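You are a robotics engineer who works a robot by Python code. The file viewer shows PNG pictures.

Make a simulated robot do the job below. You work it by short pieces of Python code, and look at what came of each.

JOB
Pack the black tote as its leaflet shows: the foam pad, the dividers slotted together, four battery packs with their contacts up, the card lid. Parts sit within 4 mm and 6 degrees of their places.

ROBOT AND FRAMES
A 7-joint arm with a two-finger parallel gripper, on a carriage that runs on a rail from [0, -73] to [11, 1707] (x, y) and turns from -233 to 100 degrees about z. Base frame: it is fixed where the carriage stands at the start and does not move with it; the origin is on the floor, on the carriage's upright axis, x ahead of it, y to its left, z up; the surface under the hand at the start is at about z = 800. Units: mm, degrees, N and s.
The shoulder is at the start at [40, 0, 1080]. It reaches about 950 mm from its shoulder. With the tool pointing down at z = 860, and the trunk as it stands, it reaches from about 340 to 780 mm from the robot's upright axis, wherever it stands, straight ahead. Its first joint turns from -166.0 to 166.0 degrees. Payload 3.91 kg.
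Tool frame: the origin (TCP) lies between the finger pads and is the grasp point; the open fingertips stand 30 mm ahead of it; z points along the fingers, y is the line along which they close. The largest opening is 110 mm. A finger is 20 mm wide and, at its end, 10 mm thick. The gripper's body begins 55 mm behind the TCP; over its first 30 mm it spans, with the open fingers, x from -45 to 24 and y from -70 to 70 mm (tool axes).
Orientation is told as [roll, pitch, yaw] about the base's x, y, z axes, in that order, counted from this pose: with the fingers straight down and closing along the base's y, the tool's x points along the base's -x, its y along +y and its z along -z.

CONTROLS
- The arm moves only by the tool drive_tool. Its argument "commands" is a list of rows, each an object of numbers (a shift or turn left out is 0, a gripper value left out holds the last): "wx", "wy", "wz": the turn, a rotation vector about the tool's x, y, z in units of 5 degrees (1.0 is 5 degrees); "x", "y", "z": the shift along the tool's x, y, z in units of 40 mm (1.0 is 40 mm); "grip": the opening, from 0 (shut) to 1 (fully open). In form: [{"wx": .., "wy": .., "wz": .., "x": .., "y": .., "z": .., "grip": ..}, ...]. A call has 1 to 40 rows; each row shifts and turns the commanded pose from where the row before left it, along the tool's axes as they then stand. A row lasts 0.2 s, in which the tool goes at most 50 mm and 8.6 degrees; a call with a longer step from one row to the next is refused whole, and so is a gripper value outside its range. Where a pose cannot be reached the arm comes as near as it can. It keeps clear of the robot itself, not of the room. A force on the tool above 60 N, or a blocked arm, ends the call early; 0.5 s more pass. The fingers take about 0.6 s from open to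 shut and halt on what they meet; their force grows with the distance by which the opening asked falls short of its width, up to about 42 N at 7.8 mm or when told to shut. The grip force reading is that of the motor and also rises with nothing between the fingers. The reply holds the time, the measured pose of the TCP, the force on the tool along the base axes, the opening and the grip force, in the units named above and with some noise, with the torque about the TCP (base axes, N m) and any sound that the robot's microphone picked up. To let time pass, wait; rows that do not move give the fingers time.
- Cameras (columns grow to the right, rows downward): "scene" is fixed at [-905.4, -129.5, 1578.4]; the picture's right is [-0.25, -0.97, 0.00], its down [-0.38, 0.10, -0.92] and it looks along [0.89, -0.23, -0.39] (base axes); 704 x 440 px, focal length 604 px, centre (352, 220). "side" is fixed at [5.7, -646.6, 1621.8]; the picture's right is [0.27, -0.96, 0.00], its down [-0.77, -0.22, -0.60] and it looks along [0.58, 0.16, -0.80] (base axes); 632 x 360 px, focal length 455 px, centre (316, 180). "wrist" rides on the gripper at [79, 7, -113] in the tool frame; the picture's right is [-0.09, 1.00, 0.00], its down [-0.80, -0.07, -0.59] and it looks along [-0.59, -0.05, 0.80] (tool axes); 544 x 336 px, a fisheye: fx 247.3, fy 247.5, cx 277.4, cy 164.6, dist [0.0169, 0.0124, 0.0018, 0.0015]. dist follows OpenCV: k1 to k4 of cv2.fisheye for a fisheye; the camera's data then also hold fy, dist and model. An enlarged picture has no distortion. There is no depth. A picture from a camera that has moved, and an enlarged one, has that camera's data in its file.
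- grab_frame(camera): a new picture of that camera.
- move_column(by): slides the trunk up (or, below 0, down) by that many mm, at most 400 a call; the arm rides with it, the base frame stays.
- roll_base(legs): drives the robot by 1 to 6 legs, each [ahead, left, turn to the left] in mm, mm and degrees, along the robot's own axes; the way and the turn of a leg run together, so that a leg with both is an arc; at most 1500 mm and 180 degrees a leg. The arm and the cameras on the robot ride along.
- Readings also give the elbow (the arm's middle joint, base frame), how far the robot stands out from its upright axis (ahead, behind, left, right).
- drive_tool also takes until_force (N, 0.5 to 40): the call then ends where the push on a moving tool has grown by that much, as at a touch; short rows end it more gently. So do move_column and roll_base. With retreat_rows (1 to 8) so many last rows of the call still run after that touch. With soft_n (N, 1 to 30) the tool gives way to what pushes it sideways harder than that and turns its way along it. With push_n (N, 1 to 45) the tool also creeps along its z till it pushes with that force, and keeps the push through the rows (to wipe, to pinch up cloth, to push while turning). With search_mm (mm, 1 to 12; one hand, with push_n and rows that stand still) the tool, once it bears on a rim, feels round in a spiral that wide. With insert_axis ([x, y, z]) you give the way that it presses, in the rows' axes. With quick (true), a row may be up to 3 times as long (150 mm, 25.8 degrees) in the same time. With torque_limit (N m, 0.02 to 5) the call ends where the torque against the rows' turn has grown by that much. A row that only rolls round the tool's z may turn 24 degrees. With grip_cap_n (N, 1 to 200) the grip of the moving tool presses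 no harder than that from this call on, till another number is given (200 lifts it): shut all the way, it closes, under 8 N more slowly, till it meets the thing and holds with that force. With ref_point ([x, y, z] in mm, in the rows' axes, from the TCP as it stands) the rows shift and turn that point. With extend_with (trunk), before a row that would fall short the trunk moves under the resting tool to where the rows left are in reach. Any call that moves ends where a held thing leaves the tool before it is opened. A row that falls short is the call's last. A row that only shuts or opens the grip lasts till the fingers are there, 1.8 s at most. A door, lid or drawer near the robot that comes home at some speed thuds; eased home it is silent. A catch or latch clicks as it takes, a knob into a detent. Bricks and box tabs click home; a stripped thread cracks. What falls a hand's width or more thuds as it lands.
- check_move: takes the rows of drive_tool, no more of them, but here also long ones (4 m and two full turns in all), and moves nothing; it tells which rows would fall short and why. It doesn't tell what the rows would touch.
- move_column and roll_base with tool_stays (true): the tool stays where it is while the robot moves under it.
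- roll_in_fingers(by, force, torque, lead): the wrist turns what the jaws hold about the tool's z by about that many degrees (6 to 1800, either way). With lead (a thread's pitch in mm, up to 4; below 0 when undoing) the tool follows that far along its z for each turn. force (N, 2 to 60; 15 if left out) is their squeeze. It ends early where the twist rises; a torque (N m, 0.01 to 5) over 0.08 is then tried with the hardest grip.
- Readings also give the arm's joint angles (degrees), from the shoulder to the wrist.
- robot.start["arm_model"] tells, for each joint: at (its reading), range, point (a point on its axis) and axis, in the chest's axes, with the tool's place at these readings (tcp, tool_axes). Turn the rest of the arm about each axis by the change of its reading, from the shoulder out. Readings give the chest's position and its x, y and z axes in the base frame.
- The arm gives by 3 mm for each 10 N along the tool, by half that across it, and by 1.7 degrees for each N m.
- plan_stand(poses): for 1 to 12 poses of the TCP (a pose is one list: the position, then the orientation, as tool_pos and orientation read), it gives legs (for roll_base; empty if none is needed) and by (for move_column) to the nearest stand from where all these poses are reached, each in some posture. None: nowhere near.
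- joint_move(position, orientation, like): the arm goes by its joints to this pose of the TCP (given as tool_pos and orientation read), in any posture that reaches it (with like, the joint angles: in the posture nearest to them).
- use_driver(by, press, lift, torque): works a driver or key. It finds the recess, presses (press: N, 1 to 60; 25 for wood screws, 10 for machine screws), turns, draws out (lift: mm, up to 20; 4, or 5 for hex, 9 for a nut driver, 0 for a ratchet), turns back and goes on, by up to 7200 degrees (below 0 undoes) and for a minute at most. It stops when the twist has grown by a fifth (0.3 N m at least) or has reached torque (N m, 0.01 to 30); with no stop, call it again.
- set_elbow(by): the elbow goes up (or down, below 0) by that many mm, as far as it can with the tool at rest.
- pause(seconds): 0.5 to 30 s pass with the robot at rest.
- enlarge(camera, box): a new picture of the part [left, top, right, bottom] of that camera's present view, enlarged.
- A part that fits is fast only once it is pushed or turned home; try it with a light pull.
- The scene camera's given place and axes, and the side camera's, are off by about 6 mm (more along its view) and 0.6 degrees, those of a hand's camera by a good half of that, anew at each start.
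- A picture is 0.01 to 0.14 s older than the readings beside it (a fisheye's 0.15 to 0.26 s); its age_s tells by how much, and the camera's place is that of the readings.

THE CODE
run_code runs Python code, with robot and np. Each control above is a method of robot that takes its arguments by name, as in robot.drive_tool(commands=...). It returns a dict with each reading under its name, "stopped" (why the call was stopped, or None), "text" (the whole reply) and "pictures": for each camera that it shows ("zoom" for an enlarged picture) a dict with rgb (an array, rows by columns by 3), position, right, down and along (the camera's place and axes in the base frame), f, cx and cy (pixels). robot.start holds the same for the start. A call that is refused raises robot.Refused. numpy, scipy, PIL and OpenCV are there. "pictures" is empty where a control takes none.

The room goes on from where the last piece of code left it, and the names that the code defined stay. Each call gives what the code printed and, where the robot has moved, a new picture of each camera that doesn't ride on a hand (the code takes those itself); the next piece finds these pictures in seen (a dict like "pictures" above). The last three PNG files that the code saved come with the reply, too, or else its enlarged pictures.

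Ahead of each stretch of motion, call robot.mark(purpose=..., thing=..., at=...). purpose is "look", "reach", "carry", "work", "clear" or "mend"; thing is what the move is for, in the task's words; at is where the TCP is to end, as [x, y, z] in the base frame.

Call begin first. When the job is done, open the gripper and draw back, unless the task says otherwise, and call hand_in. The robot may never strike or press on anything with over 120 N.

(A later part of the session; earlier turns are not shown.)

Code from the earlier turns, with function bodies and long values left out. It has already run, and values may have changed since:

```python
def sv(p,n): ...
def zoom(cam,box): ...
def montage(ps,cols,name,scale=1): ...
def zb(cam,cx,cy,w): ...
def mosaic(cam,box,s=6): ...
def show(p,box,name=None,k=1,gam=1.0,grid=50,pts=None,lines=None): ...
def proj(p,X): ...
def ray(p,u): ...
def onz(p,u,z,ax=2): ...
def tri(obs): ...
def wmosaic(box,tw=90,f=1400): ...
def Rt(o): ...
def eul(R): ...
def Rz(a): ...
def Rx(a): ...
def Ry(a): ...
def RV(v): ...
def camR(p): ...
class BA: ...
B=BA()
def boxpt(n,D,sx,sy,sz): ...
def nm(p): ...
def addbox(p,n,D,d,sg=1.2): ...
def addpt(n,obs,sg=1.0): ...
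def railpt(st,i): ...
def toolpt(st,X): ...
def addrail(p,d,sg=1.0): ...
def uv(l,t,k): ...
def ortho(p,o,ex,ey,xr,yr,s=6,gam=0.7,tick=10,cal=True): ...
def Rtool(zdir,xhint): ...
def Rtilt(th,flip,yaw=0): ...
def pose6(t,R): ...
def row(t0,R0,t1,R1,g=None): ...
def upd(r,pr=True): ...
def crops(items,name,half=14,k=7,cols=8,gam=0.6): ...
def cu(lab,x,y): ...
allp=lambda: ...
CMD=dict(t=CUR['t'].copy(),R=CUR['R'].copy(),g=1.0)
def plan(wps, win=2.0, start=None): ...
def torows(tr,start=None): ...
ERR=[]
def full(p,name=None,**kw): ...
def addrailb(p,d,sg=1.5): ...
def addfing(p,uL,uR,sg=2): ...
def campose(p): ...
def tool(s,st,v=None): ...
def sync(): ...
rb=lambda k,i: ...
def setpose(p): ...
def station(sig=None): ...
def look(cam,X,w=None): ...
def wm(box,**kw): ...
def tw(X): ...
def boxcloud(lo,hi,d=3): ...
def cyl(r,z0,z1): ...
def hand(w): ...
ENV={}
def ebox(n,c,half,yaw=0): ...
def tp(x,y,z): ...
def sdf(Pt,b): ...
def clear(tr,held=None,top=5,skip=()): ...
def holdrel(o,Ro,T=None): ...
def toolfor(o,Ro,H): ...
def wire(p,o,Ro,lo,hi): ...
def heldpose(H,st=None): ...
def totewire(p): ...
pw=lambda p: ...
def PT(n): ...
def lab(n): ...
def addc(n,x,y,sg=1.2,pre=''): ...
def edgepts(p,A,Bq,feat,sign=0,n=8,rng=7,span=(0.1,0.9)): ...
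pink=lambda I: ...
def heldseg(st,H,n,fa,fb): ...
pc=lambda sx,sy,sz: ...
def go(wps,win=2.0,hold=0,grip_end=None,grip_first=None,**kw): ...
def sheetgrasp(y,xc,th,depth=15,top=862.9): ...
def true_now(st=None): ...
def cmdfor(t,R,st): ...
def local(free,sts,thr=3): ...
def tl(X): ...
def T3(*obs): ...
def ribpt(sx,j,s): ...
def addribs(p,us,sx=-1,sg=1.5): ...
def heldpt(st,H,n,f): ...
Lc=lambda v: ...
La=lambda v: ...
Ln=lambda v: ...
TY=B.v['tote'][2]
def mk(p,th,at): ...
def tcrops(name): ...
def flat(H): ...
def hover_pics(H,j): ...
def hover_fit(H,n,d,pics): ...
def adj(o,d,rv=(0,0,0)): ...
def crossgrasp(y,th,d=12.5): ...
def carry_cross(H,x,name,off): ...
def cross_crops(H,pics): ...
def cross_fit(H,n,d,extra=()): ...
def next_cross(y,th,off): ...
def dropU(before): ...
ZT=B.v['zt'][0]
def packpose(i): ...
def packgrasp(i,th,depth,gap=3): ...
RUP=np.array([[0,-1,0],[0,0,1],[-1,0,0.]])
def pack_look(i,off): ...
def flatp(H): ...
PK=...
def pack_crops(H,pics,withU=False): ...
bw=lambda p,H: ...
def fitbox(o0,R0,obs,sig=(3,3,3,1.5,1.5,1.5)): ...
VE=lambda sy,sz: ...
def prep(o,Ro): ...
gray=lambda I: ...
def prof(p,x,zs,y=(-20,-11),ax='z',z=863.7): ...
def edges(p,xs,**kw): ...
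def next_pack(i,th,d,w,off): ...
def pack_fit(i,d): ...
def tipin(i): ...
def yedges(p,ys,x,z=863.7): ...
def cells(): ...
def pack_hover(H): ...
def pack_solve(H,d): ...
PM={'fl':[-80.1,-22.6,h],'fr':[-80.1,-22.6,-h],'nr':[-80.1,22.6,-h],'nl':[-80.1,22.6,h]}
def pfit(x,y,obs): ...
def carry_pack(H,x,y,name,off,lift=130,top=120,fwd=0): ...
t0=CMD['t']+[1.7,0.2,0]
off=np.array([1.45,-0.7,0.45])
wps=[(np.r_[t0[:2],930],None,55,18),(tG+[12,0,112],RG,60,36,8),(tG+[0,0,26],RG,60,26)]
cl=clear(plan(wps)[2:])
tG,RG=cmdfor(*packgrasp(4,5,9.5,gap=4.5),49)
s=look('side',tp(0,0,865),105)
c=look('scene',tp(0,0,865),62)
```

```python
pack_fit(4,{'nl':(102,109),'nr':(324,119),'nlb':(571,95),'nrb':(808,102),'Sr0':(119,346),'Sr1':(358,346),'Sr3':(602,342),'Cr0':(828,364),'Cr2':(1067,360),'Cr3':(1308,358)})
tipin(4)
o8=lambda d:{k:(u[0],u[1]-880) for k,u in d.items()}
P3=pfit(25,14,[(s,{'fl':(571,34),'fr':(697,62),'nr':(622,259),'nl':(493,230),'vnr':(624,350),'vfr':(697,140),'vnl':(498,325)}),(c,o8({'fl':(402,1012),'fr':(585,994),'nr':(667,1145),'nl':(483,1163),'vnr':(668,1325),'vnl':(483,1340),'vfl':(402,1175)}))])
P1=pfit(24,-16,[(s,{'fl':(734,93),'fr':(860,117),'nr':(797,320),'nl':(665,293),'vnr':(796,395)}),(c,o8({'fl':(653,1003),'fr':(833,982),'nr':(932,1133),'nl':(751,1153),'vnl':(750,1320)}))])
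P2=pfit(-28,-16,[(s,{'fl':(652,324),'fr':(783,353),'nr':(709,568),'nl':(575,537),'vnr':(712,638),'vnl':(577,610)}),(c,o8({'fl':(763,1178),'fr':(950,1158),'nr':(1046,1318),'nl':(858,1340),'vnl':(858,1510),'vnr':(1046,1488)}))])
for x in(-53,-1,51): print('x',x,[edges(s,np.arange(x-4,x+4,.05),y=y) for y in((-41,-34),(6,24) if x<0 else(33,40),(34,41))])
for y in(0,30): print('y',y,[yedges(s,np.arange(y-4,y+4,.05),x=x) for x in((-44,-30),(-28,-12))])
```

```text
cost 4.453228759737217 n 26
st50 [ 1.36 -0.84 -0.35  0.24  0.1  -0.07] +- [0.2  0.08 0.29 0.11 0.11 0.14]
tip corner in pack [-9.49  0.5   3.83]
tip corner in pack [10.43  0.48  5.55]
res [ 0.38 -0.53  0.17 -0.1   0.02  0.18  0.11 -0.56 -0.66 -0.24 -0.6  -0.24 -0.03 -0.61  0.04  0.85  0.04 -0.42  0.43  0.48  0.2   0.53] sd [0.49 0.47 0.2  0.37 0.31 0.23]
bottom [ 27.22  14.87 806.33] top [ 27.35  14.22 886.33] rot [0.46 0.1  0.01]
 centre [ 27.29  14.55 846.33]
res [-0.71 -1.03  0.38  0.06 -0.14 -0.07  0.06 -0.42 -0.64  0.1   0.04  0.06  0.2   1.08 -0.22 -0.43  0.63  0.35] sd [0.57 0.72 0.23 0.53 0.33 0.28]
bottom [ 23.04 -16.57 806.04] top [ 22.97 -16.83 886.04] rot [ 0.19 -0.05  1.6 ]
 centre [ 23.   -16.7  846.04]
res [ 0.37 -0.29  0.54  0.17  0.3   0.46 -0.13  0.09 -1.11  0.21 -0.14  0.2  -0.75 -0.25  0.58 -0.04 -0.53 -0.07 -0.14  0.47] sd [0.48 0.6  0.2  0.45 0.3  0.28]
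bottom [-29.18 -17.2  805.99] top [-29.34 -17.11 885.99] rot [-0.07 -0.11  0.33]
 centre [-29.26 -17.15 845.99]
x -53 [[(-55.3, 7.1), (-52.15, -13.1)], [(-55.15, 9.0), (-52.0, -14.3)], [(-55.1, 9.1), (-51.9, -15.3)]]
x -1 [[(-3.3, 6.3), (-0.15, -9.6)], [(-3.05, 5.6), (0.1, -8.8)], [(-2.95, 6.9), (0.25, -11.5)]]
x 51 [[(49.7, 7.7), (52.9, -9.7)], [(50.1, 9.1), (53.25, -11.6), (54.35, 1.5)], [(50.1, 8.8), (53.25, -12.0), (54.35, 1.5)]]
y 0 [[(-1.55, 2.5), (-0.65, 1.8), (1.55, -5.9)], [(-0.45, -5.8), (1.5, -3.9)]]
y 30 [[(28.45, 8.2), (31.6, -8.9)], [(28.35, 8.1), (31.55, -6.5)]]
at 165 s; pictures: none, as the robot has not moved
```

```python
mk('reach','battery pack',CMD['t'])
r=go([],grip_end=0)
H=flatp(holdrel(*packpose(4),true_now(50)));print(H)
off=np.array([2.6,0.1,0.7])
tE,RE=toolfor(tp(-27.3,14.9,805.9),RV([0,-2.6,0])@Rz(TY-0.3)@RUP,H);tE=tE-off
mk('carry','battery pack',tE)
t0=CMD['t'].copy();ENV.pop('p4',None)
wps=[(t0+[8,0,125],None,None,24),(tE+[0,0,122],RE,None,35,7.5),(tE+[0,0,67],RE,None,16)]
lc=boxcloud([-80,-22.5,-11.1],[0,22.5,11.1])@H[1].T+H[0];tr=plan(wps);cl=clear(tr[2:-4],(lc,45));txt=robot.check_move(commands=torows(tr+[(tE,RE,0)]))['text'];print(cl,clear(tr[-4:],(lc,45)),txt)
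assert cl[0][1]>8 and 'every' in txt
r=go(wps,hold=2);k=station([2,2,2,.35,.35,.35]);print(k);B.v['st%d'%k][:3]=off
s=look('side',tp(-10,0,885),135);c=look('scene',tp(0,0,890))
montage([full(p,k=2) for p in(s,c)],1,'c.png')
o,Ro=heldpose(H);s=look('side',o+[0,0,40],86);c=look('scene',o+[0,0,40],72)
it=[(q+n,p,o+Ro@PK[n]) for q,p in(('s',s),('c',c)) for n in list(PK)[:3]]+[(q+n,p,o+Ro@X) for q,p in(('s',s),('c',c)) for n,X in(('vl',[-8,22.5,11.05]),('bb',[0,22.5,0]),('vr',[-8,22.5,-11.05]))]
crops(it,'a.png',half=15,k=8,cols=6)
```

```text
t 165.4 pos [301.6, -688.3, 832.0] ori [0.0, -5.2, 1.2] F [-0.4, 0.4, 0.2] M [0.02, 0.0, -0.01] w 44.3 gf 42.1 q [29.3, 59.2, 6.6, 71.9, -1.1, 47.2, -67.5] stop None {'mean force': [0.21, -0.08, -0.11], "joints allow a turn about the tool's z of": [270.0, -130.0]}
  rows 1 at [ 301.85 -688.51  832.34] meas-cmd [-1.3  -1.2  -1.2   0.07 -0.25 -0.03]
(array([-79.79,   0.  ,  30.47]), array([[-1.  ,  0.  , -0.09],
       [ 0.  ,  1.  ,  0.  ],
       [ 0.09,  0.  , -1.  ]]))
[(('held', 'B2'), 26.4), (('fp', 'pump2'), 31.2), (('held', 'B1'), 33.8), (('held', 'B3'), 34.4), (('fp', 'pump'), 38.5)] [(('held', 'TW3'), 7.5), (('held', 'TL2'), 7.8), (('held', 'TL1'), 8.1), (('held', 'B2'), 9.6), (('held', 'TW1'), 10.8)] every row is in reach
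t 171.3 pos [506.2, -449.3, 955.1] ori [-28.0, 84.2, 61.5] F [0.2, 0.2, -1.2] M [0.02, 0.04, -0.01] w 44.3 gf 42.1 q [-47.9, 56.8, -30.6, 104.8, -88.9, 57.9, -18.0] stop None {'mean force': [0.33, -0.09, -1.31], "joints allow a turn about the tool's z of": [190.0, -150.0]}
  rows 29 at [ 506.45 -449.08  954.57] meas-cmd [-0.49 -1.99  0.32  0.11 -0.17 -0.09]
51
at 171 s; pictures: scene, side, c.png, a.png
```

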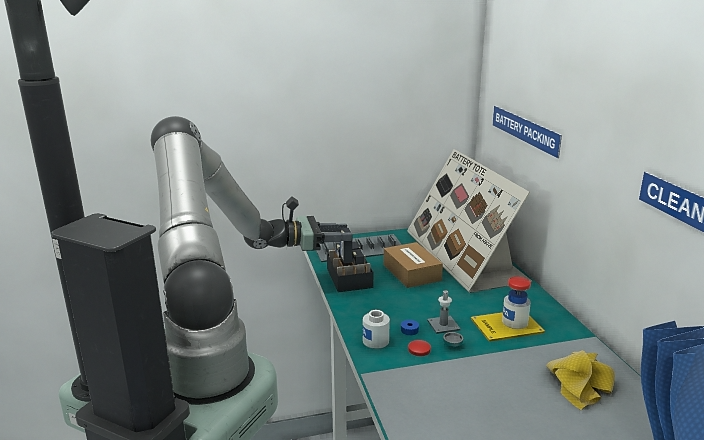

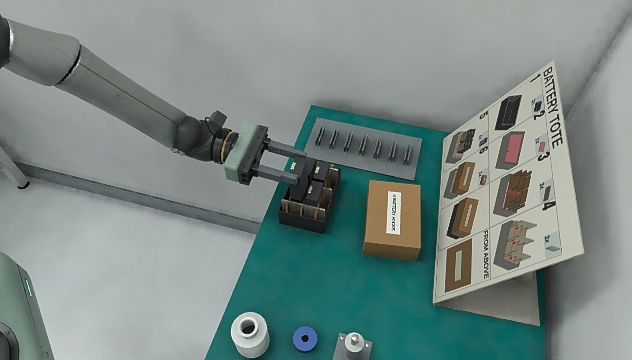

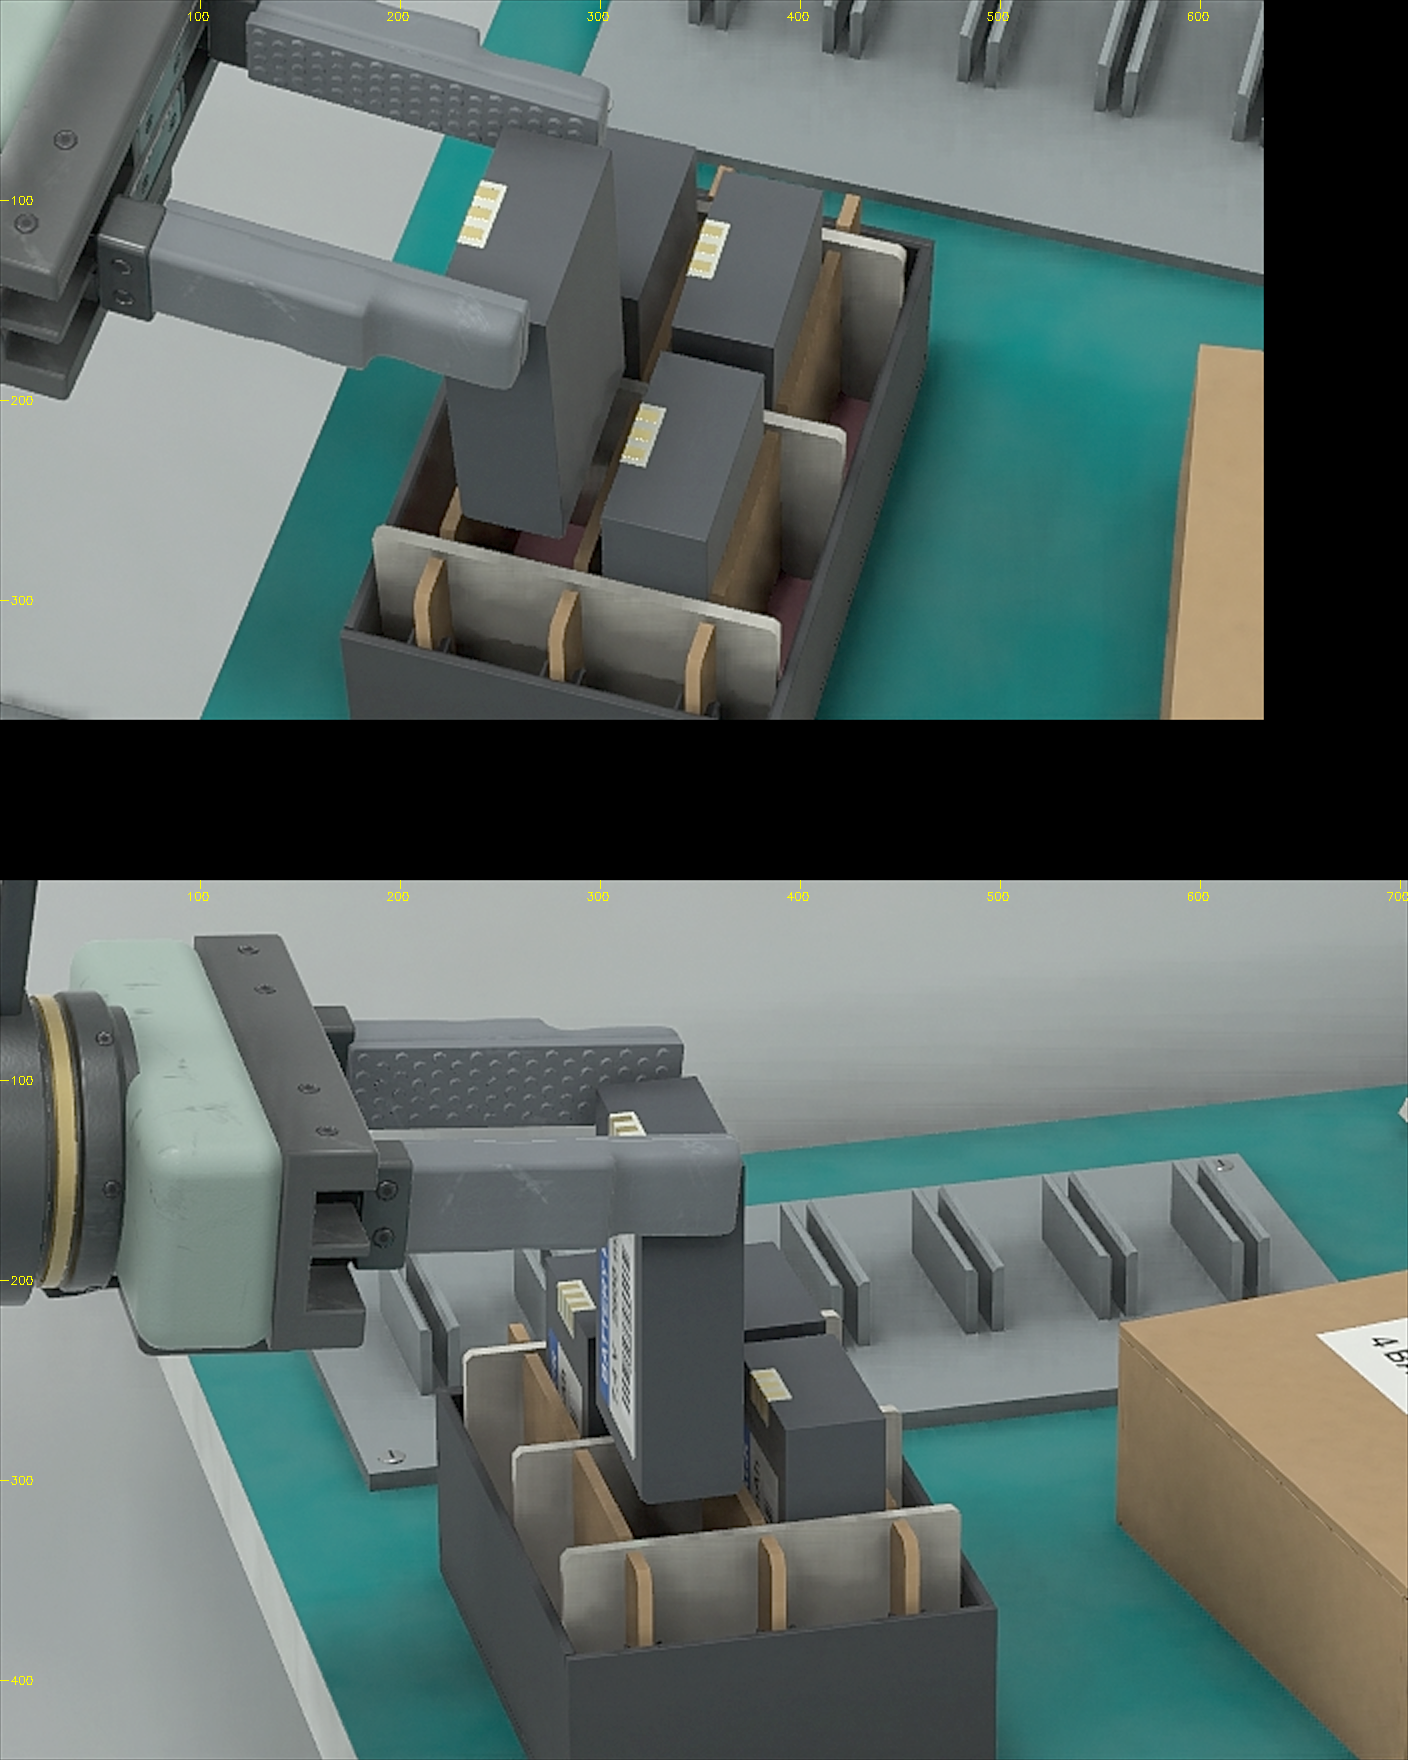

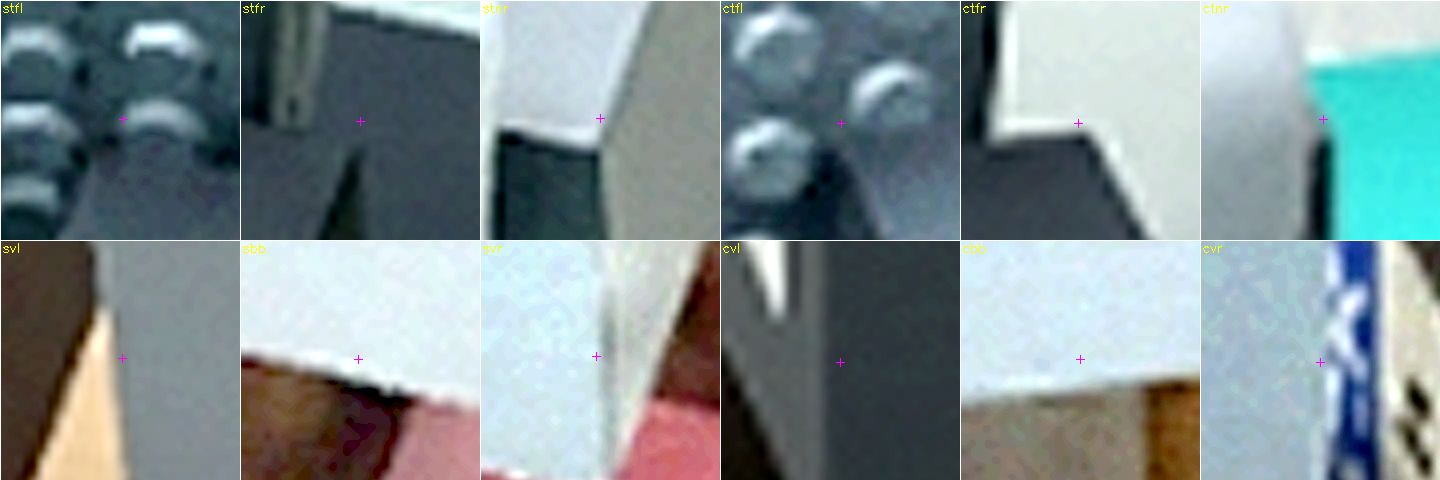

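```python
o,Ro=pack_solve(H,{'stfr':(358,140),'stnr':(600,151),'ctfl':(829,152),'ctfr':(1089,133),'ctnr':(1333,140),'svl':(115,360),'sbb':(358,381),'svr':(603,360),'cvl':(827,360),'cbb':(1080,393),'cvr':(1329,360)})
print(np.array(ERR[-12:]))
```

```text
res [ 0.42  0.3   0.01 -0.42 -0.09 -0.67 -0.44  1.21 -0.06  0.81  0.81  0.18  0.09 -0.65  1.14 -0.43] sd [0.32 0.22 0.28 0.18 0.24 0.28]
bottom [-27.5   14.88 872.27] top [-31.41  15.08 952.18] rot [-0.16 -2.79  0.12]
[[-0.97 -0.67  0.81 -0.15 -0.03 -0.2 ]
 [-0.44 -1.44  0.6  -0.18 -0.   -0.34]
 [ 0.03 -1.49  0.85  0.24 -0.23  0.07]
 [-0.72 -1.87  1.27  0.17 -0.23 -0.02]
 [-1.4  -0.27  1.11 -0.03  0.18 -0.07]
 [-2.56 -1.06  0.41  0.15 -0.04 -0.01]
 [-1.73 -1.37  0.26  0.03  0.05 -0.12]
 [-1.67 -1.19  0.18  0.    0.05 -0.11]
 [-1.26 -1.64  0.12  0.13  0.08 -0.05]
 [-1.32 -1.11 -0.92  0.25  0.16 -0.  ]
 [-1.3  -1.2  -1.2   0.07 -0.25 -0.03]
 [-0.49 -1.99  0.32  0.11 -0.17 -0.09]]
at 171 s; pictures: none, as the robot has not moved
```

```python
t0=CMD['t'].copy()
mk('carry','battery pack',t0+[2.2,-0.9,-65.5])
r=go([(t0+[0.6,-0.3,-12],None,None,4),(t0+[1.8,-0.9,-54],None,None,5)],win=1.5,hold=2,until_force=6)
k=station([2,2,2,.35,.35,.35])
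w=wm([170,70,360,198],f=1400);full(w,'a.png',k=1.1)
s=look('side',tp(-15,12,885),70);c=look('scene',tp(-15,10,885),50)
full(s,'b.png',k=2);full(c,'c.png',k=2)
```

```text
t 174.5 pos [506.8, -450.6, 900.7] ori [-27.9, 84.2, 61.6] F [0.5, 0.7, -1.5] M [0.03, -0.01, 0.01] w 44.3 gf 42.1 q [-46.7, 63.8, -28.8, 101.6, -88.2, 58.3, -14.0] stop None {'mean force': [0.0, 0.08, -0.96], "joints allow a turn about the tool's z of": [190.0, -150.0]}
  rows 15 at [ 507.25 -450.73  901.29] meas-cmd [-1.49 -2.74  1.05  0.24 -0.07 -0.05]
at 175 s; pictures: scene, side, a.png, b.png, c.png
```

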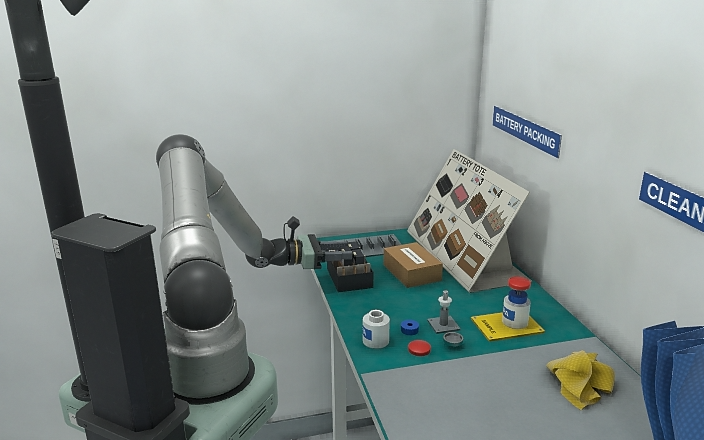

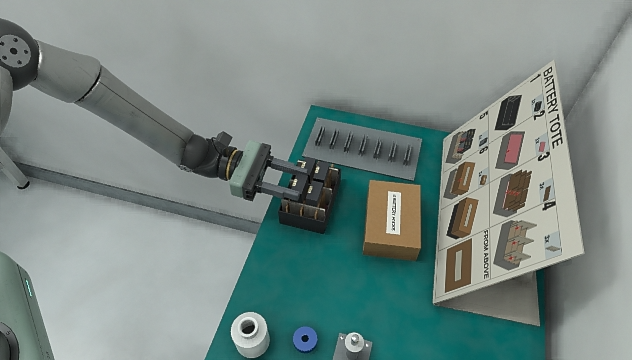

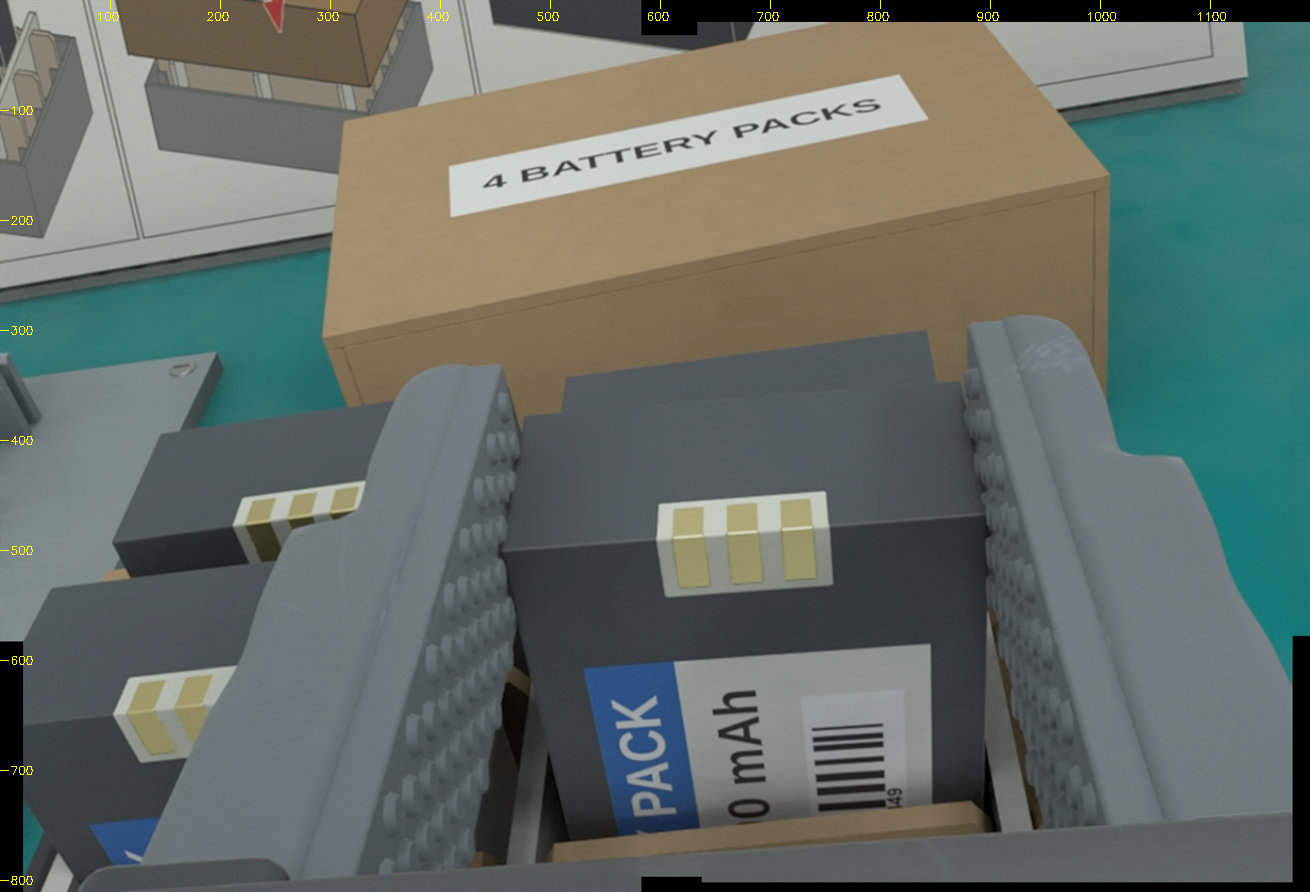

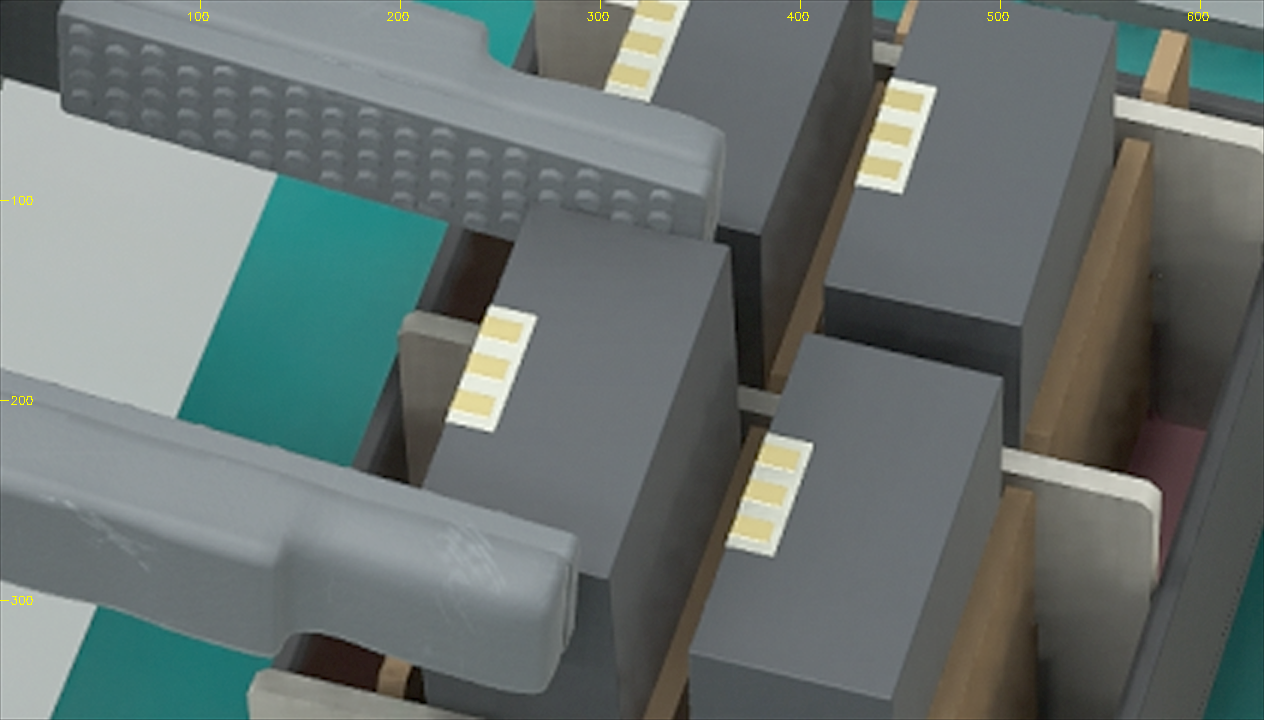

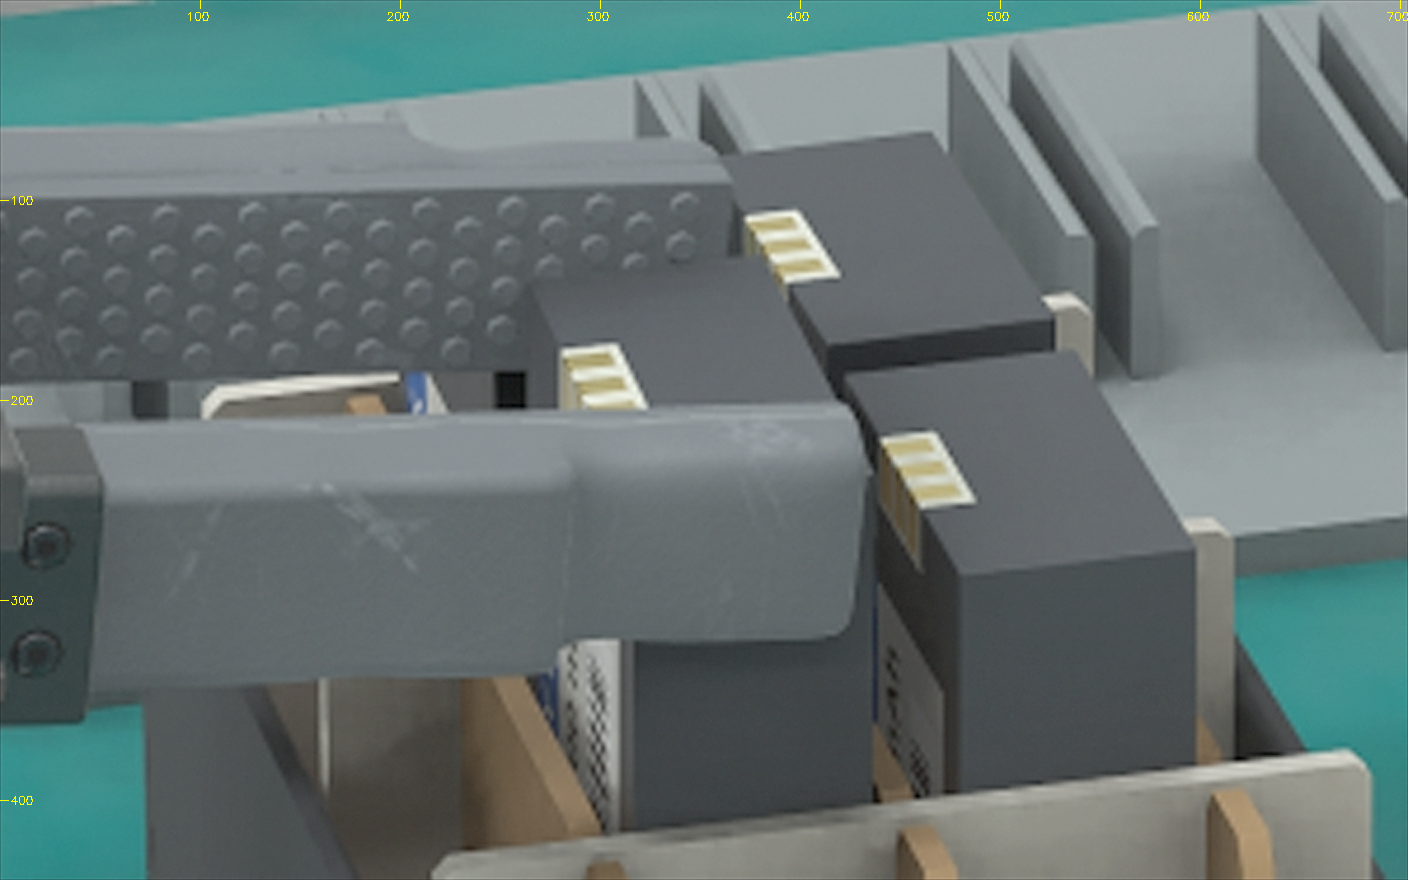

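```python
o2,Ro2=fitbox(o+[1,-1,-54],Ro,[(p,PM[k],np.array(u)/2) for p,d in [(s,{'fl':(530,203),'fr':(730,247),'nr':(609,579),'vnr':(616,715),'vfr':(740,410),'vnl':(425,690)}),(c,{'fl':(528,281),'fr':(764,257),'vnr':(873,780),'vnl':(635,810),'vfl':(527,400)})] for k,u in d.items()],sig=(3,3,3,.3,.3,.3));prep(o2,Ro2)
for d in(0,10,20): print('far face',d,'below top',tl(o2+Ro2@[-80+d,-22.5,0]))
print('near face at divider top',tl(o2+Ro2@[-45,22.5,0]),'final',tl(o2+Ro2@[-58,22.5,0]),'foot far',tl(o2+Ro2@[0,-22.5,0]))
print('p3 nr',tl(onz(B.cam(s),np.array([761,234])/2,886.4)))
```

```text
res [ 1.25 -0.83 -0.32 -0.1  -0.73  0.16  1.12 -1.   -0.42  0.21  0.5  -1.03 -0.11 -0.05  0.46  0.89] sd [0.41 0.28 0.21 0.23 0.25 0.2 ]
bottom [-26.44  14.04 819.01] top [-30.42  14.11 898.91] rot [-0.06 -2.85  0.05]
far face 0 below top [ -7.95  13.97 900.03]
far face 10 below top [ -7.45  13.96 890.04]
far face 20 below top [ -6.95  13.95 880.06]
near face at divider top [-51.15  14.21 862.84] final [-51.8   14.22 875.82] foot far [ -3.97  13.91 820.13]
p3 nr [  4.89   2.88 886.4 ]
at 175 s; pictures: none, as the robot has not moved
```

```python
t0=CMD['t'].copy();tE=t0+[0.45,0.6,-12.2]
mk('carry','battery pack',tE)
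r=go([(tE,None,None,2.2)],win=1.2,hold=2,until_force=5)
k=station([2,2,2,.35,.35,.35])
s=look('side',tp(-15,12,885),70);c=look('scene',tp(-15,10,885),50)
full(s,'b.png',k=2);full(c,'c.png',k=2)
```

```text
t 176.5 pos [507.7, -448.9, 889.2] ori [-27.6, 84.3, 61.8] F [-0.8, 0.2, 1.0] M [-0.01, 0.02, -0.02] w 44.3 gf 41.5 q [-46.5, 65.4, -28.4, 100.7, -87.9, 58.6, -13.4] stop None {'mean force': [0.05, -0.19, -0.24], "joints allow a turn about the tool's z of": [270.0, -150.0]}
  rows 9 at [ 507.34 -448.52  889.28] meas-cmd [-1.85 -1.13  1.24  0.2  -0.11 -0.1 ]
at 177 s; pictures: scene, side, b.png, c.png
```

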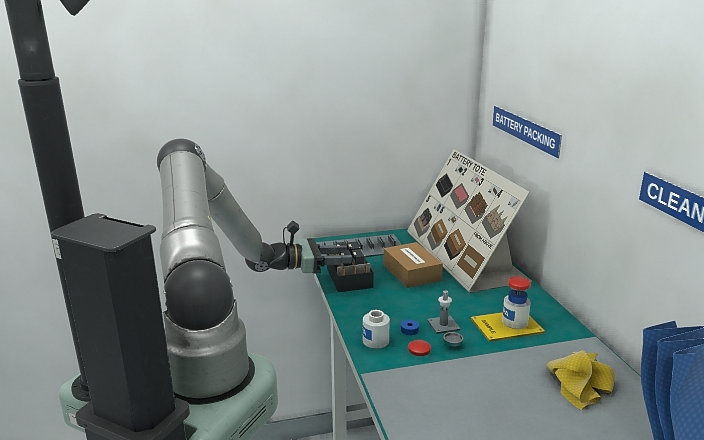

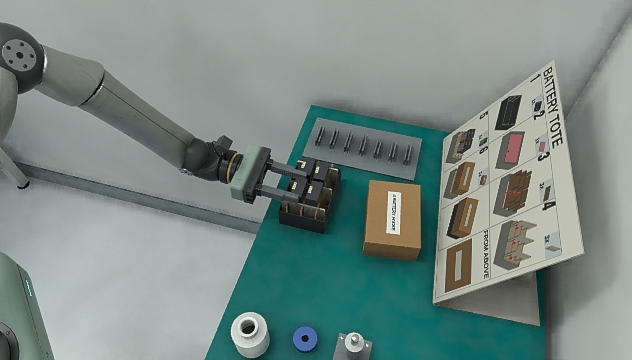

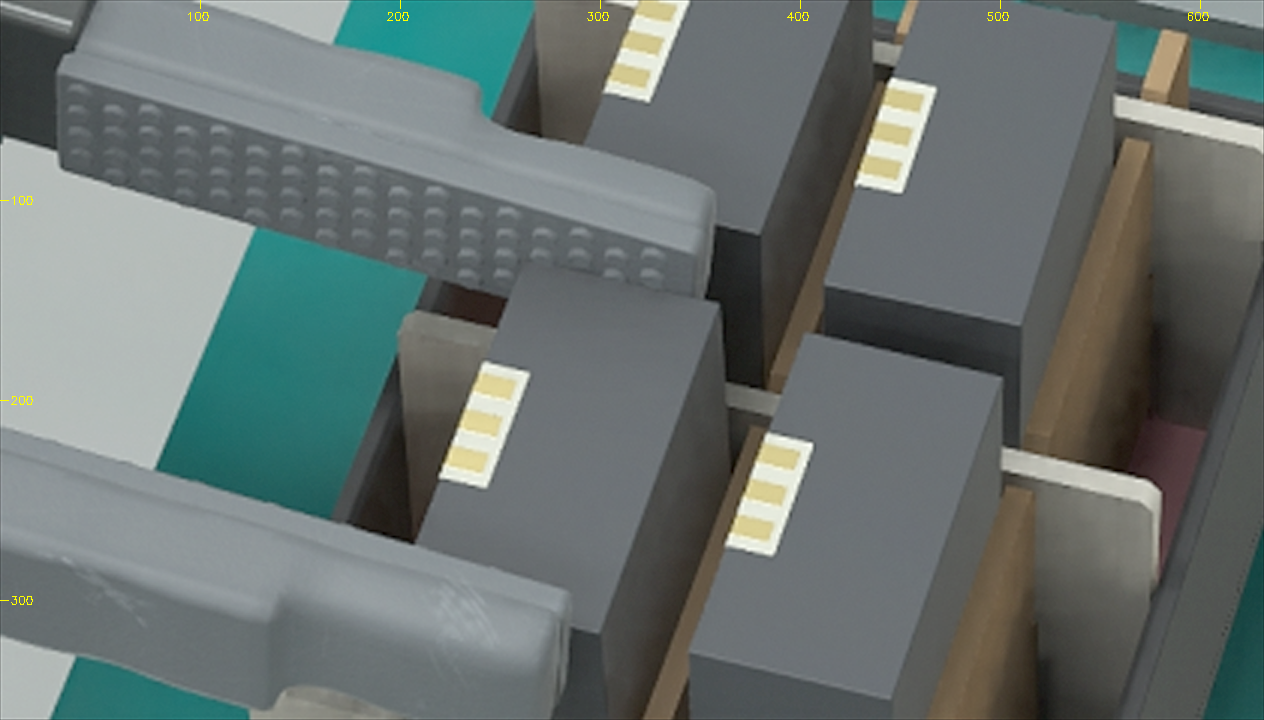

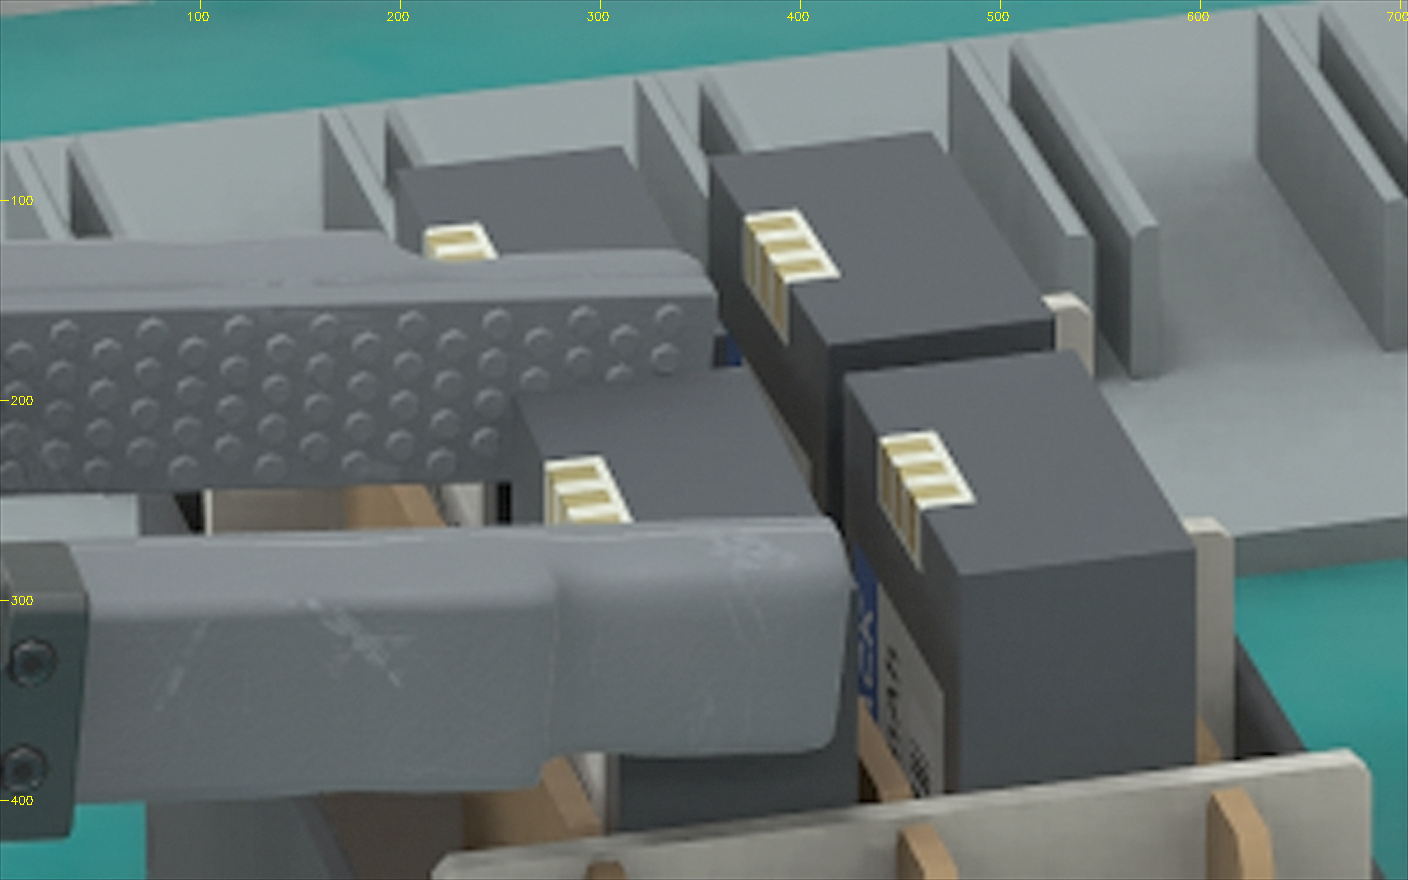

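```python
ebox('B4',tp(-27.5,15.4,846.2),[23.5,11.4,40.5],TY)
print(B.v['lid'],B.v['lidD'],ENV['leaf'],ENV['lid'])
lv=B.v['lid'];ZL=ZT+B.v['lidD'][2]
def lidgrasp(th,dep=26):
    lv=B.v['lid'];R=Rtilt(th,0,lv[2]);c=np.array([lv[0],lv[1],ZL-dep/2]);return c-R[:,2]*(30-dep/2),R
t0=CMD['t'].copy()
for th in(0,5,10,15):
    tG,RG=lidgrasp(th)
    wps=[(t0+[-1,0,14],None,None,8),(t0+[0,0,55],None,None,22),(tG+[0,25,100],RG,110,36,8),(tG+[0,0,62],RG,110,28),(tG+[0,0,36],RG,110,14)]
    st=dict(CMD,g=47.6/110);tr=plan(wps,start=st)
    print(th,tG,len(tr),clear(tr[4:]),robot.check_move(commands=torows(tr+[(tG,RG,1)]))['text'])
```

```text
[ 526.44 -662.83    8.14] [149.44 105.77  52.79] (array([ 593.44, -830.38,  935.38]), array([215, 152,   4]), array([[-1.  ,  0.03, -0.05],
       [-0.06, -0.51,  0.86],
       [ 0.  ,  0.86,  0.51]])) (array([ 525.6, -662.9,  826.3]), array([74.7, 53. , 26.4]), array([[ 0.99, -0.14,  0.  ],
       [ 0.14,  0.99,  0.  ],
       [ 0.  ,  0.  ,  1.  ]]))
0 [ 526.44 -662.83  855.41] 23 [(('fp', 'lid'), 8.9), (('fm', 'lid'), 8.9), (('fp', 'B2'), 24.2), (('fp', 'B4'), 38.0), (('fp', 'TW3'), 42.5)] would fall short: row 20 (row 20: the arm is stretched; short by 12.0 mm and 0.0 degrees; no clear posture reaches the last pose from here; it does with the tool turned by [-30.0, -4.0, 0.0] degrees about the base axes; with extend_with the robot looks for a place from which the rows are in reach)
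5 [ 524.98 -663.04  855.34] 24 [(('fp', 'lid'), 8.1), (('fm', 'lid'), 8.1), (('fp', 'B2'), 22.7), (('fp', 'B4'), 37.4), (('fp', 'TW3'), 41.1)] every row is in reach
10 [ 523.52 -663.25  855.15] 24 [(('fp', 'lid'), 7.4), (('fm', 'lid'), 7.5), (('fp', 'B2'), 21.3), (('fp', 'B4'), 36.7), (('fp', 'TW3'), 39.9)] every row is in reach
15 [ 522.09 -663.46  854.83] 24 [(('fp', 'lid'), 6.8), (('fm', 'lid'), 6.9), (('fp', 'B2'), 20.0), (('fp', 'B4'), 36.0), (('fp', 'TW3'), 38.8)] every row is in reach
at 177 s; pictures: scene, side
```

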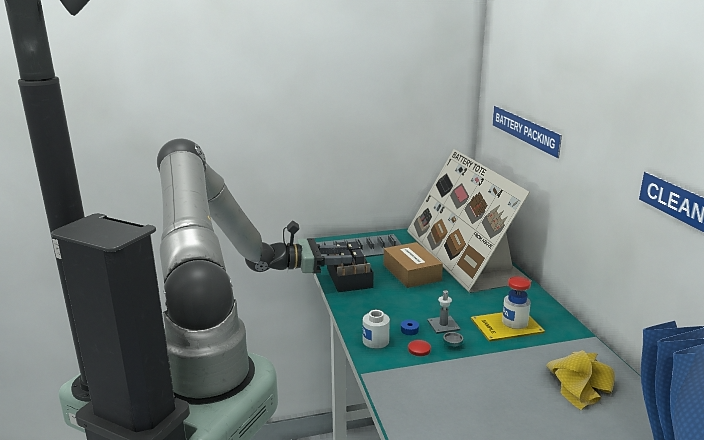

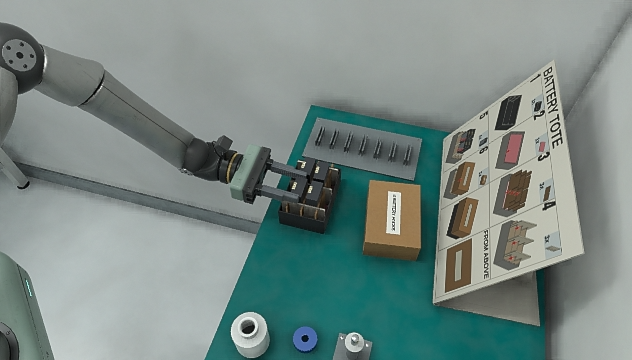

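```python
TH=12;tG,RG=lidgrasp(TH);print(clear([(tG,RG,1)]))
off=np.array([1.6,-0.5,0.4]);tG=tG-off
t0=CMD['t'].copy()
mk('clear','battery pack',t0+[0,0,55]);r=go([],grip_first=47.8)
assert 46<float(r['text'].split('opening')[1].split()[0].strip(':,')) if False else True
mk('reach','card lid',tG)
wps=[(t0+[-0.4,0,13],None,None,6),(t0+[0,0,55],None,None,22),(tG+[0,25,100],RG,110,36,8),(tG+[0,0,62],RG,110,28),(tG+[0,0,36],RG,110,14)]
cl=clear(plan(wps)[5:]);print(cl);assert cl[0][1]>4
r=go(wps,hold=2);k=station([2,2,2,.3,.3,.3]);print(k);B.v['st%d'%k][:3]=off
w=wm([90,20,460,215],f=900);full(w,'a.png',k=.7)
s=look('side',tp(0,0,865),110);c=look('scene',tp(0,0,865),62)
montage([full(p,k=2) for p in(s,c)],1,'c.png')
s2=look('side',[526,-663,860],150);c2=look('scene',[526,-663,860],130)
montage([full(p,k=2) for p in(s2,c2)],1,'b.png')
```

```text
[(('fp', 'lid'), 1.9), (('fm', 'lid'), 2.0), (('fp', 'table'), 25.0), (('fm', 'table'), 25.0), (('fm', 'leaf'), 29.7)]
t 177.2 pos [508.6, -448.4, 888.2] ori [-27.8, 84.1, 61.6] F [-0.2, 1.1, 0.5] M [-0.01, -0.01, 0.02] w 48.1 gf 0.1 q [-46.5, 65.5, -28.4, 100.6, -87.8, 58.6, -13.4] stop None {'mean force': [-1.05, -0.02, 1.08], "joints allow a turn about the tool's z of": [270.0, -150.0]}
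  rows 1 at [ 509.35 -448.5   888.01] meas-cmd [ 0.16 -1.11 -0.03  0.23 -0.15 -0.12]
[(('fm', 'lid'), 6.6), (('fp', 'lid'), 7.0), (('fp', 'B2'), 20.9), (('fp', 'B4'), 36.5), (('fp', 'TW3'), 39.3)]
t 182.7 pos [520.2, -665.5, 891.7] ori [0.1, -12.1, 8.1] F [-0.6, 0.0, -0.7] M [-0.01, 0.03, 0.0] w 108.0 gf 0.0 q [15.2, 72.2, 15.3, 35.9, -4.4, 66.5, -59.0] stop None {'mean force': [-0.46, 0.17, -0.21], "joints allow a turn about the tool's z of": [240.0, -120.0]}
  rows 27 at [ 520.98 -665.03  892.11] meas-cmd [-0.37 -2.19  1.48  0.08 -0.13 -0.02]
54
at 183 s; pictures: scene, side, a.png, c.png, b.png
```

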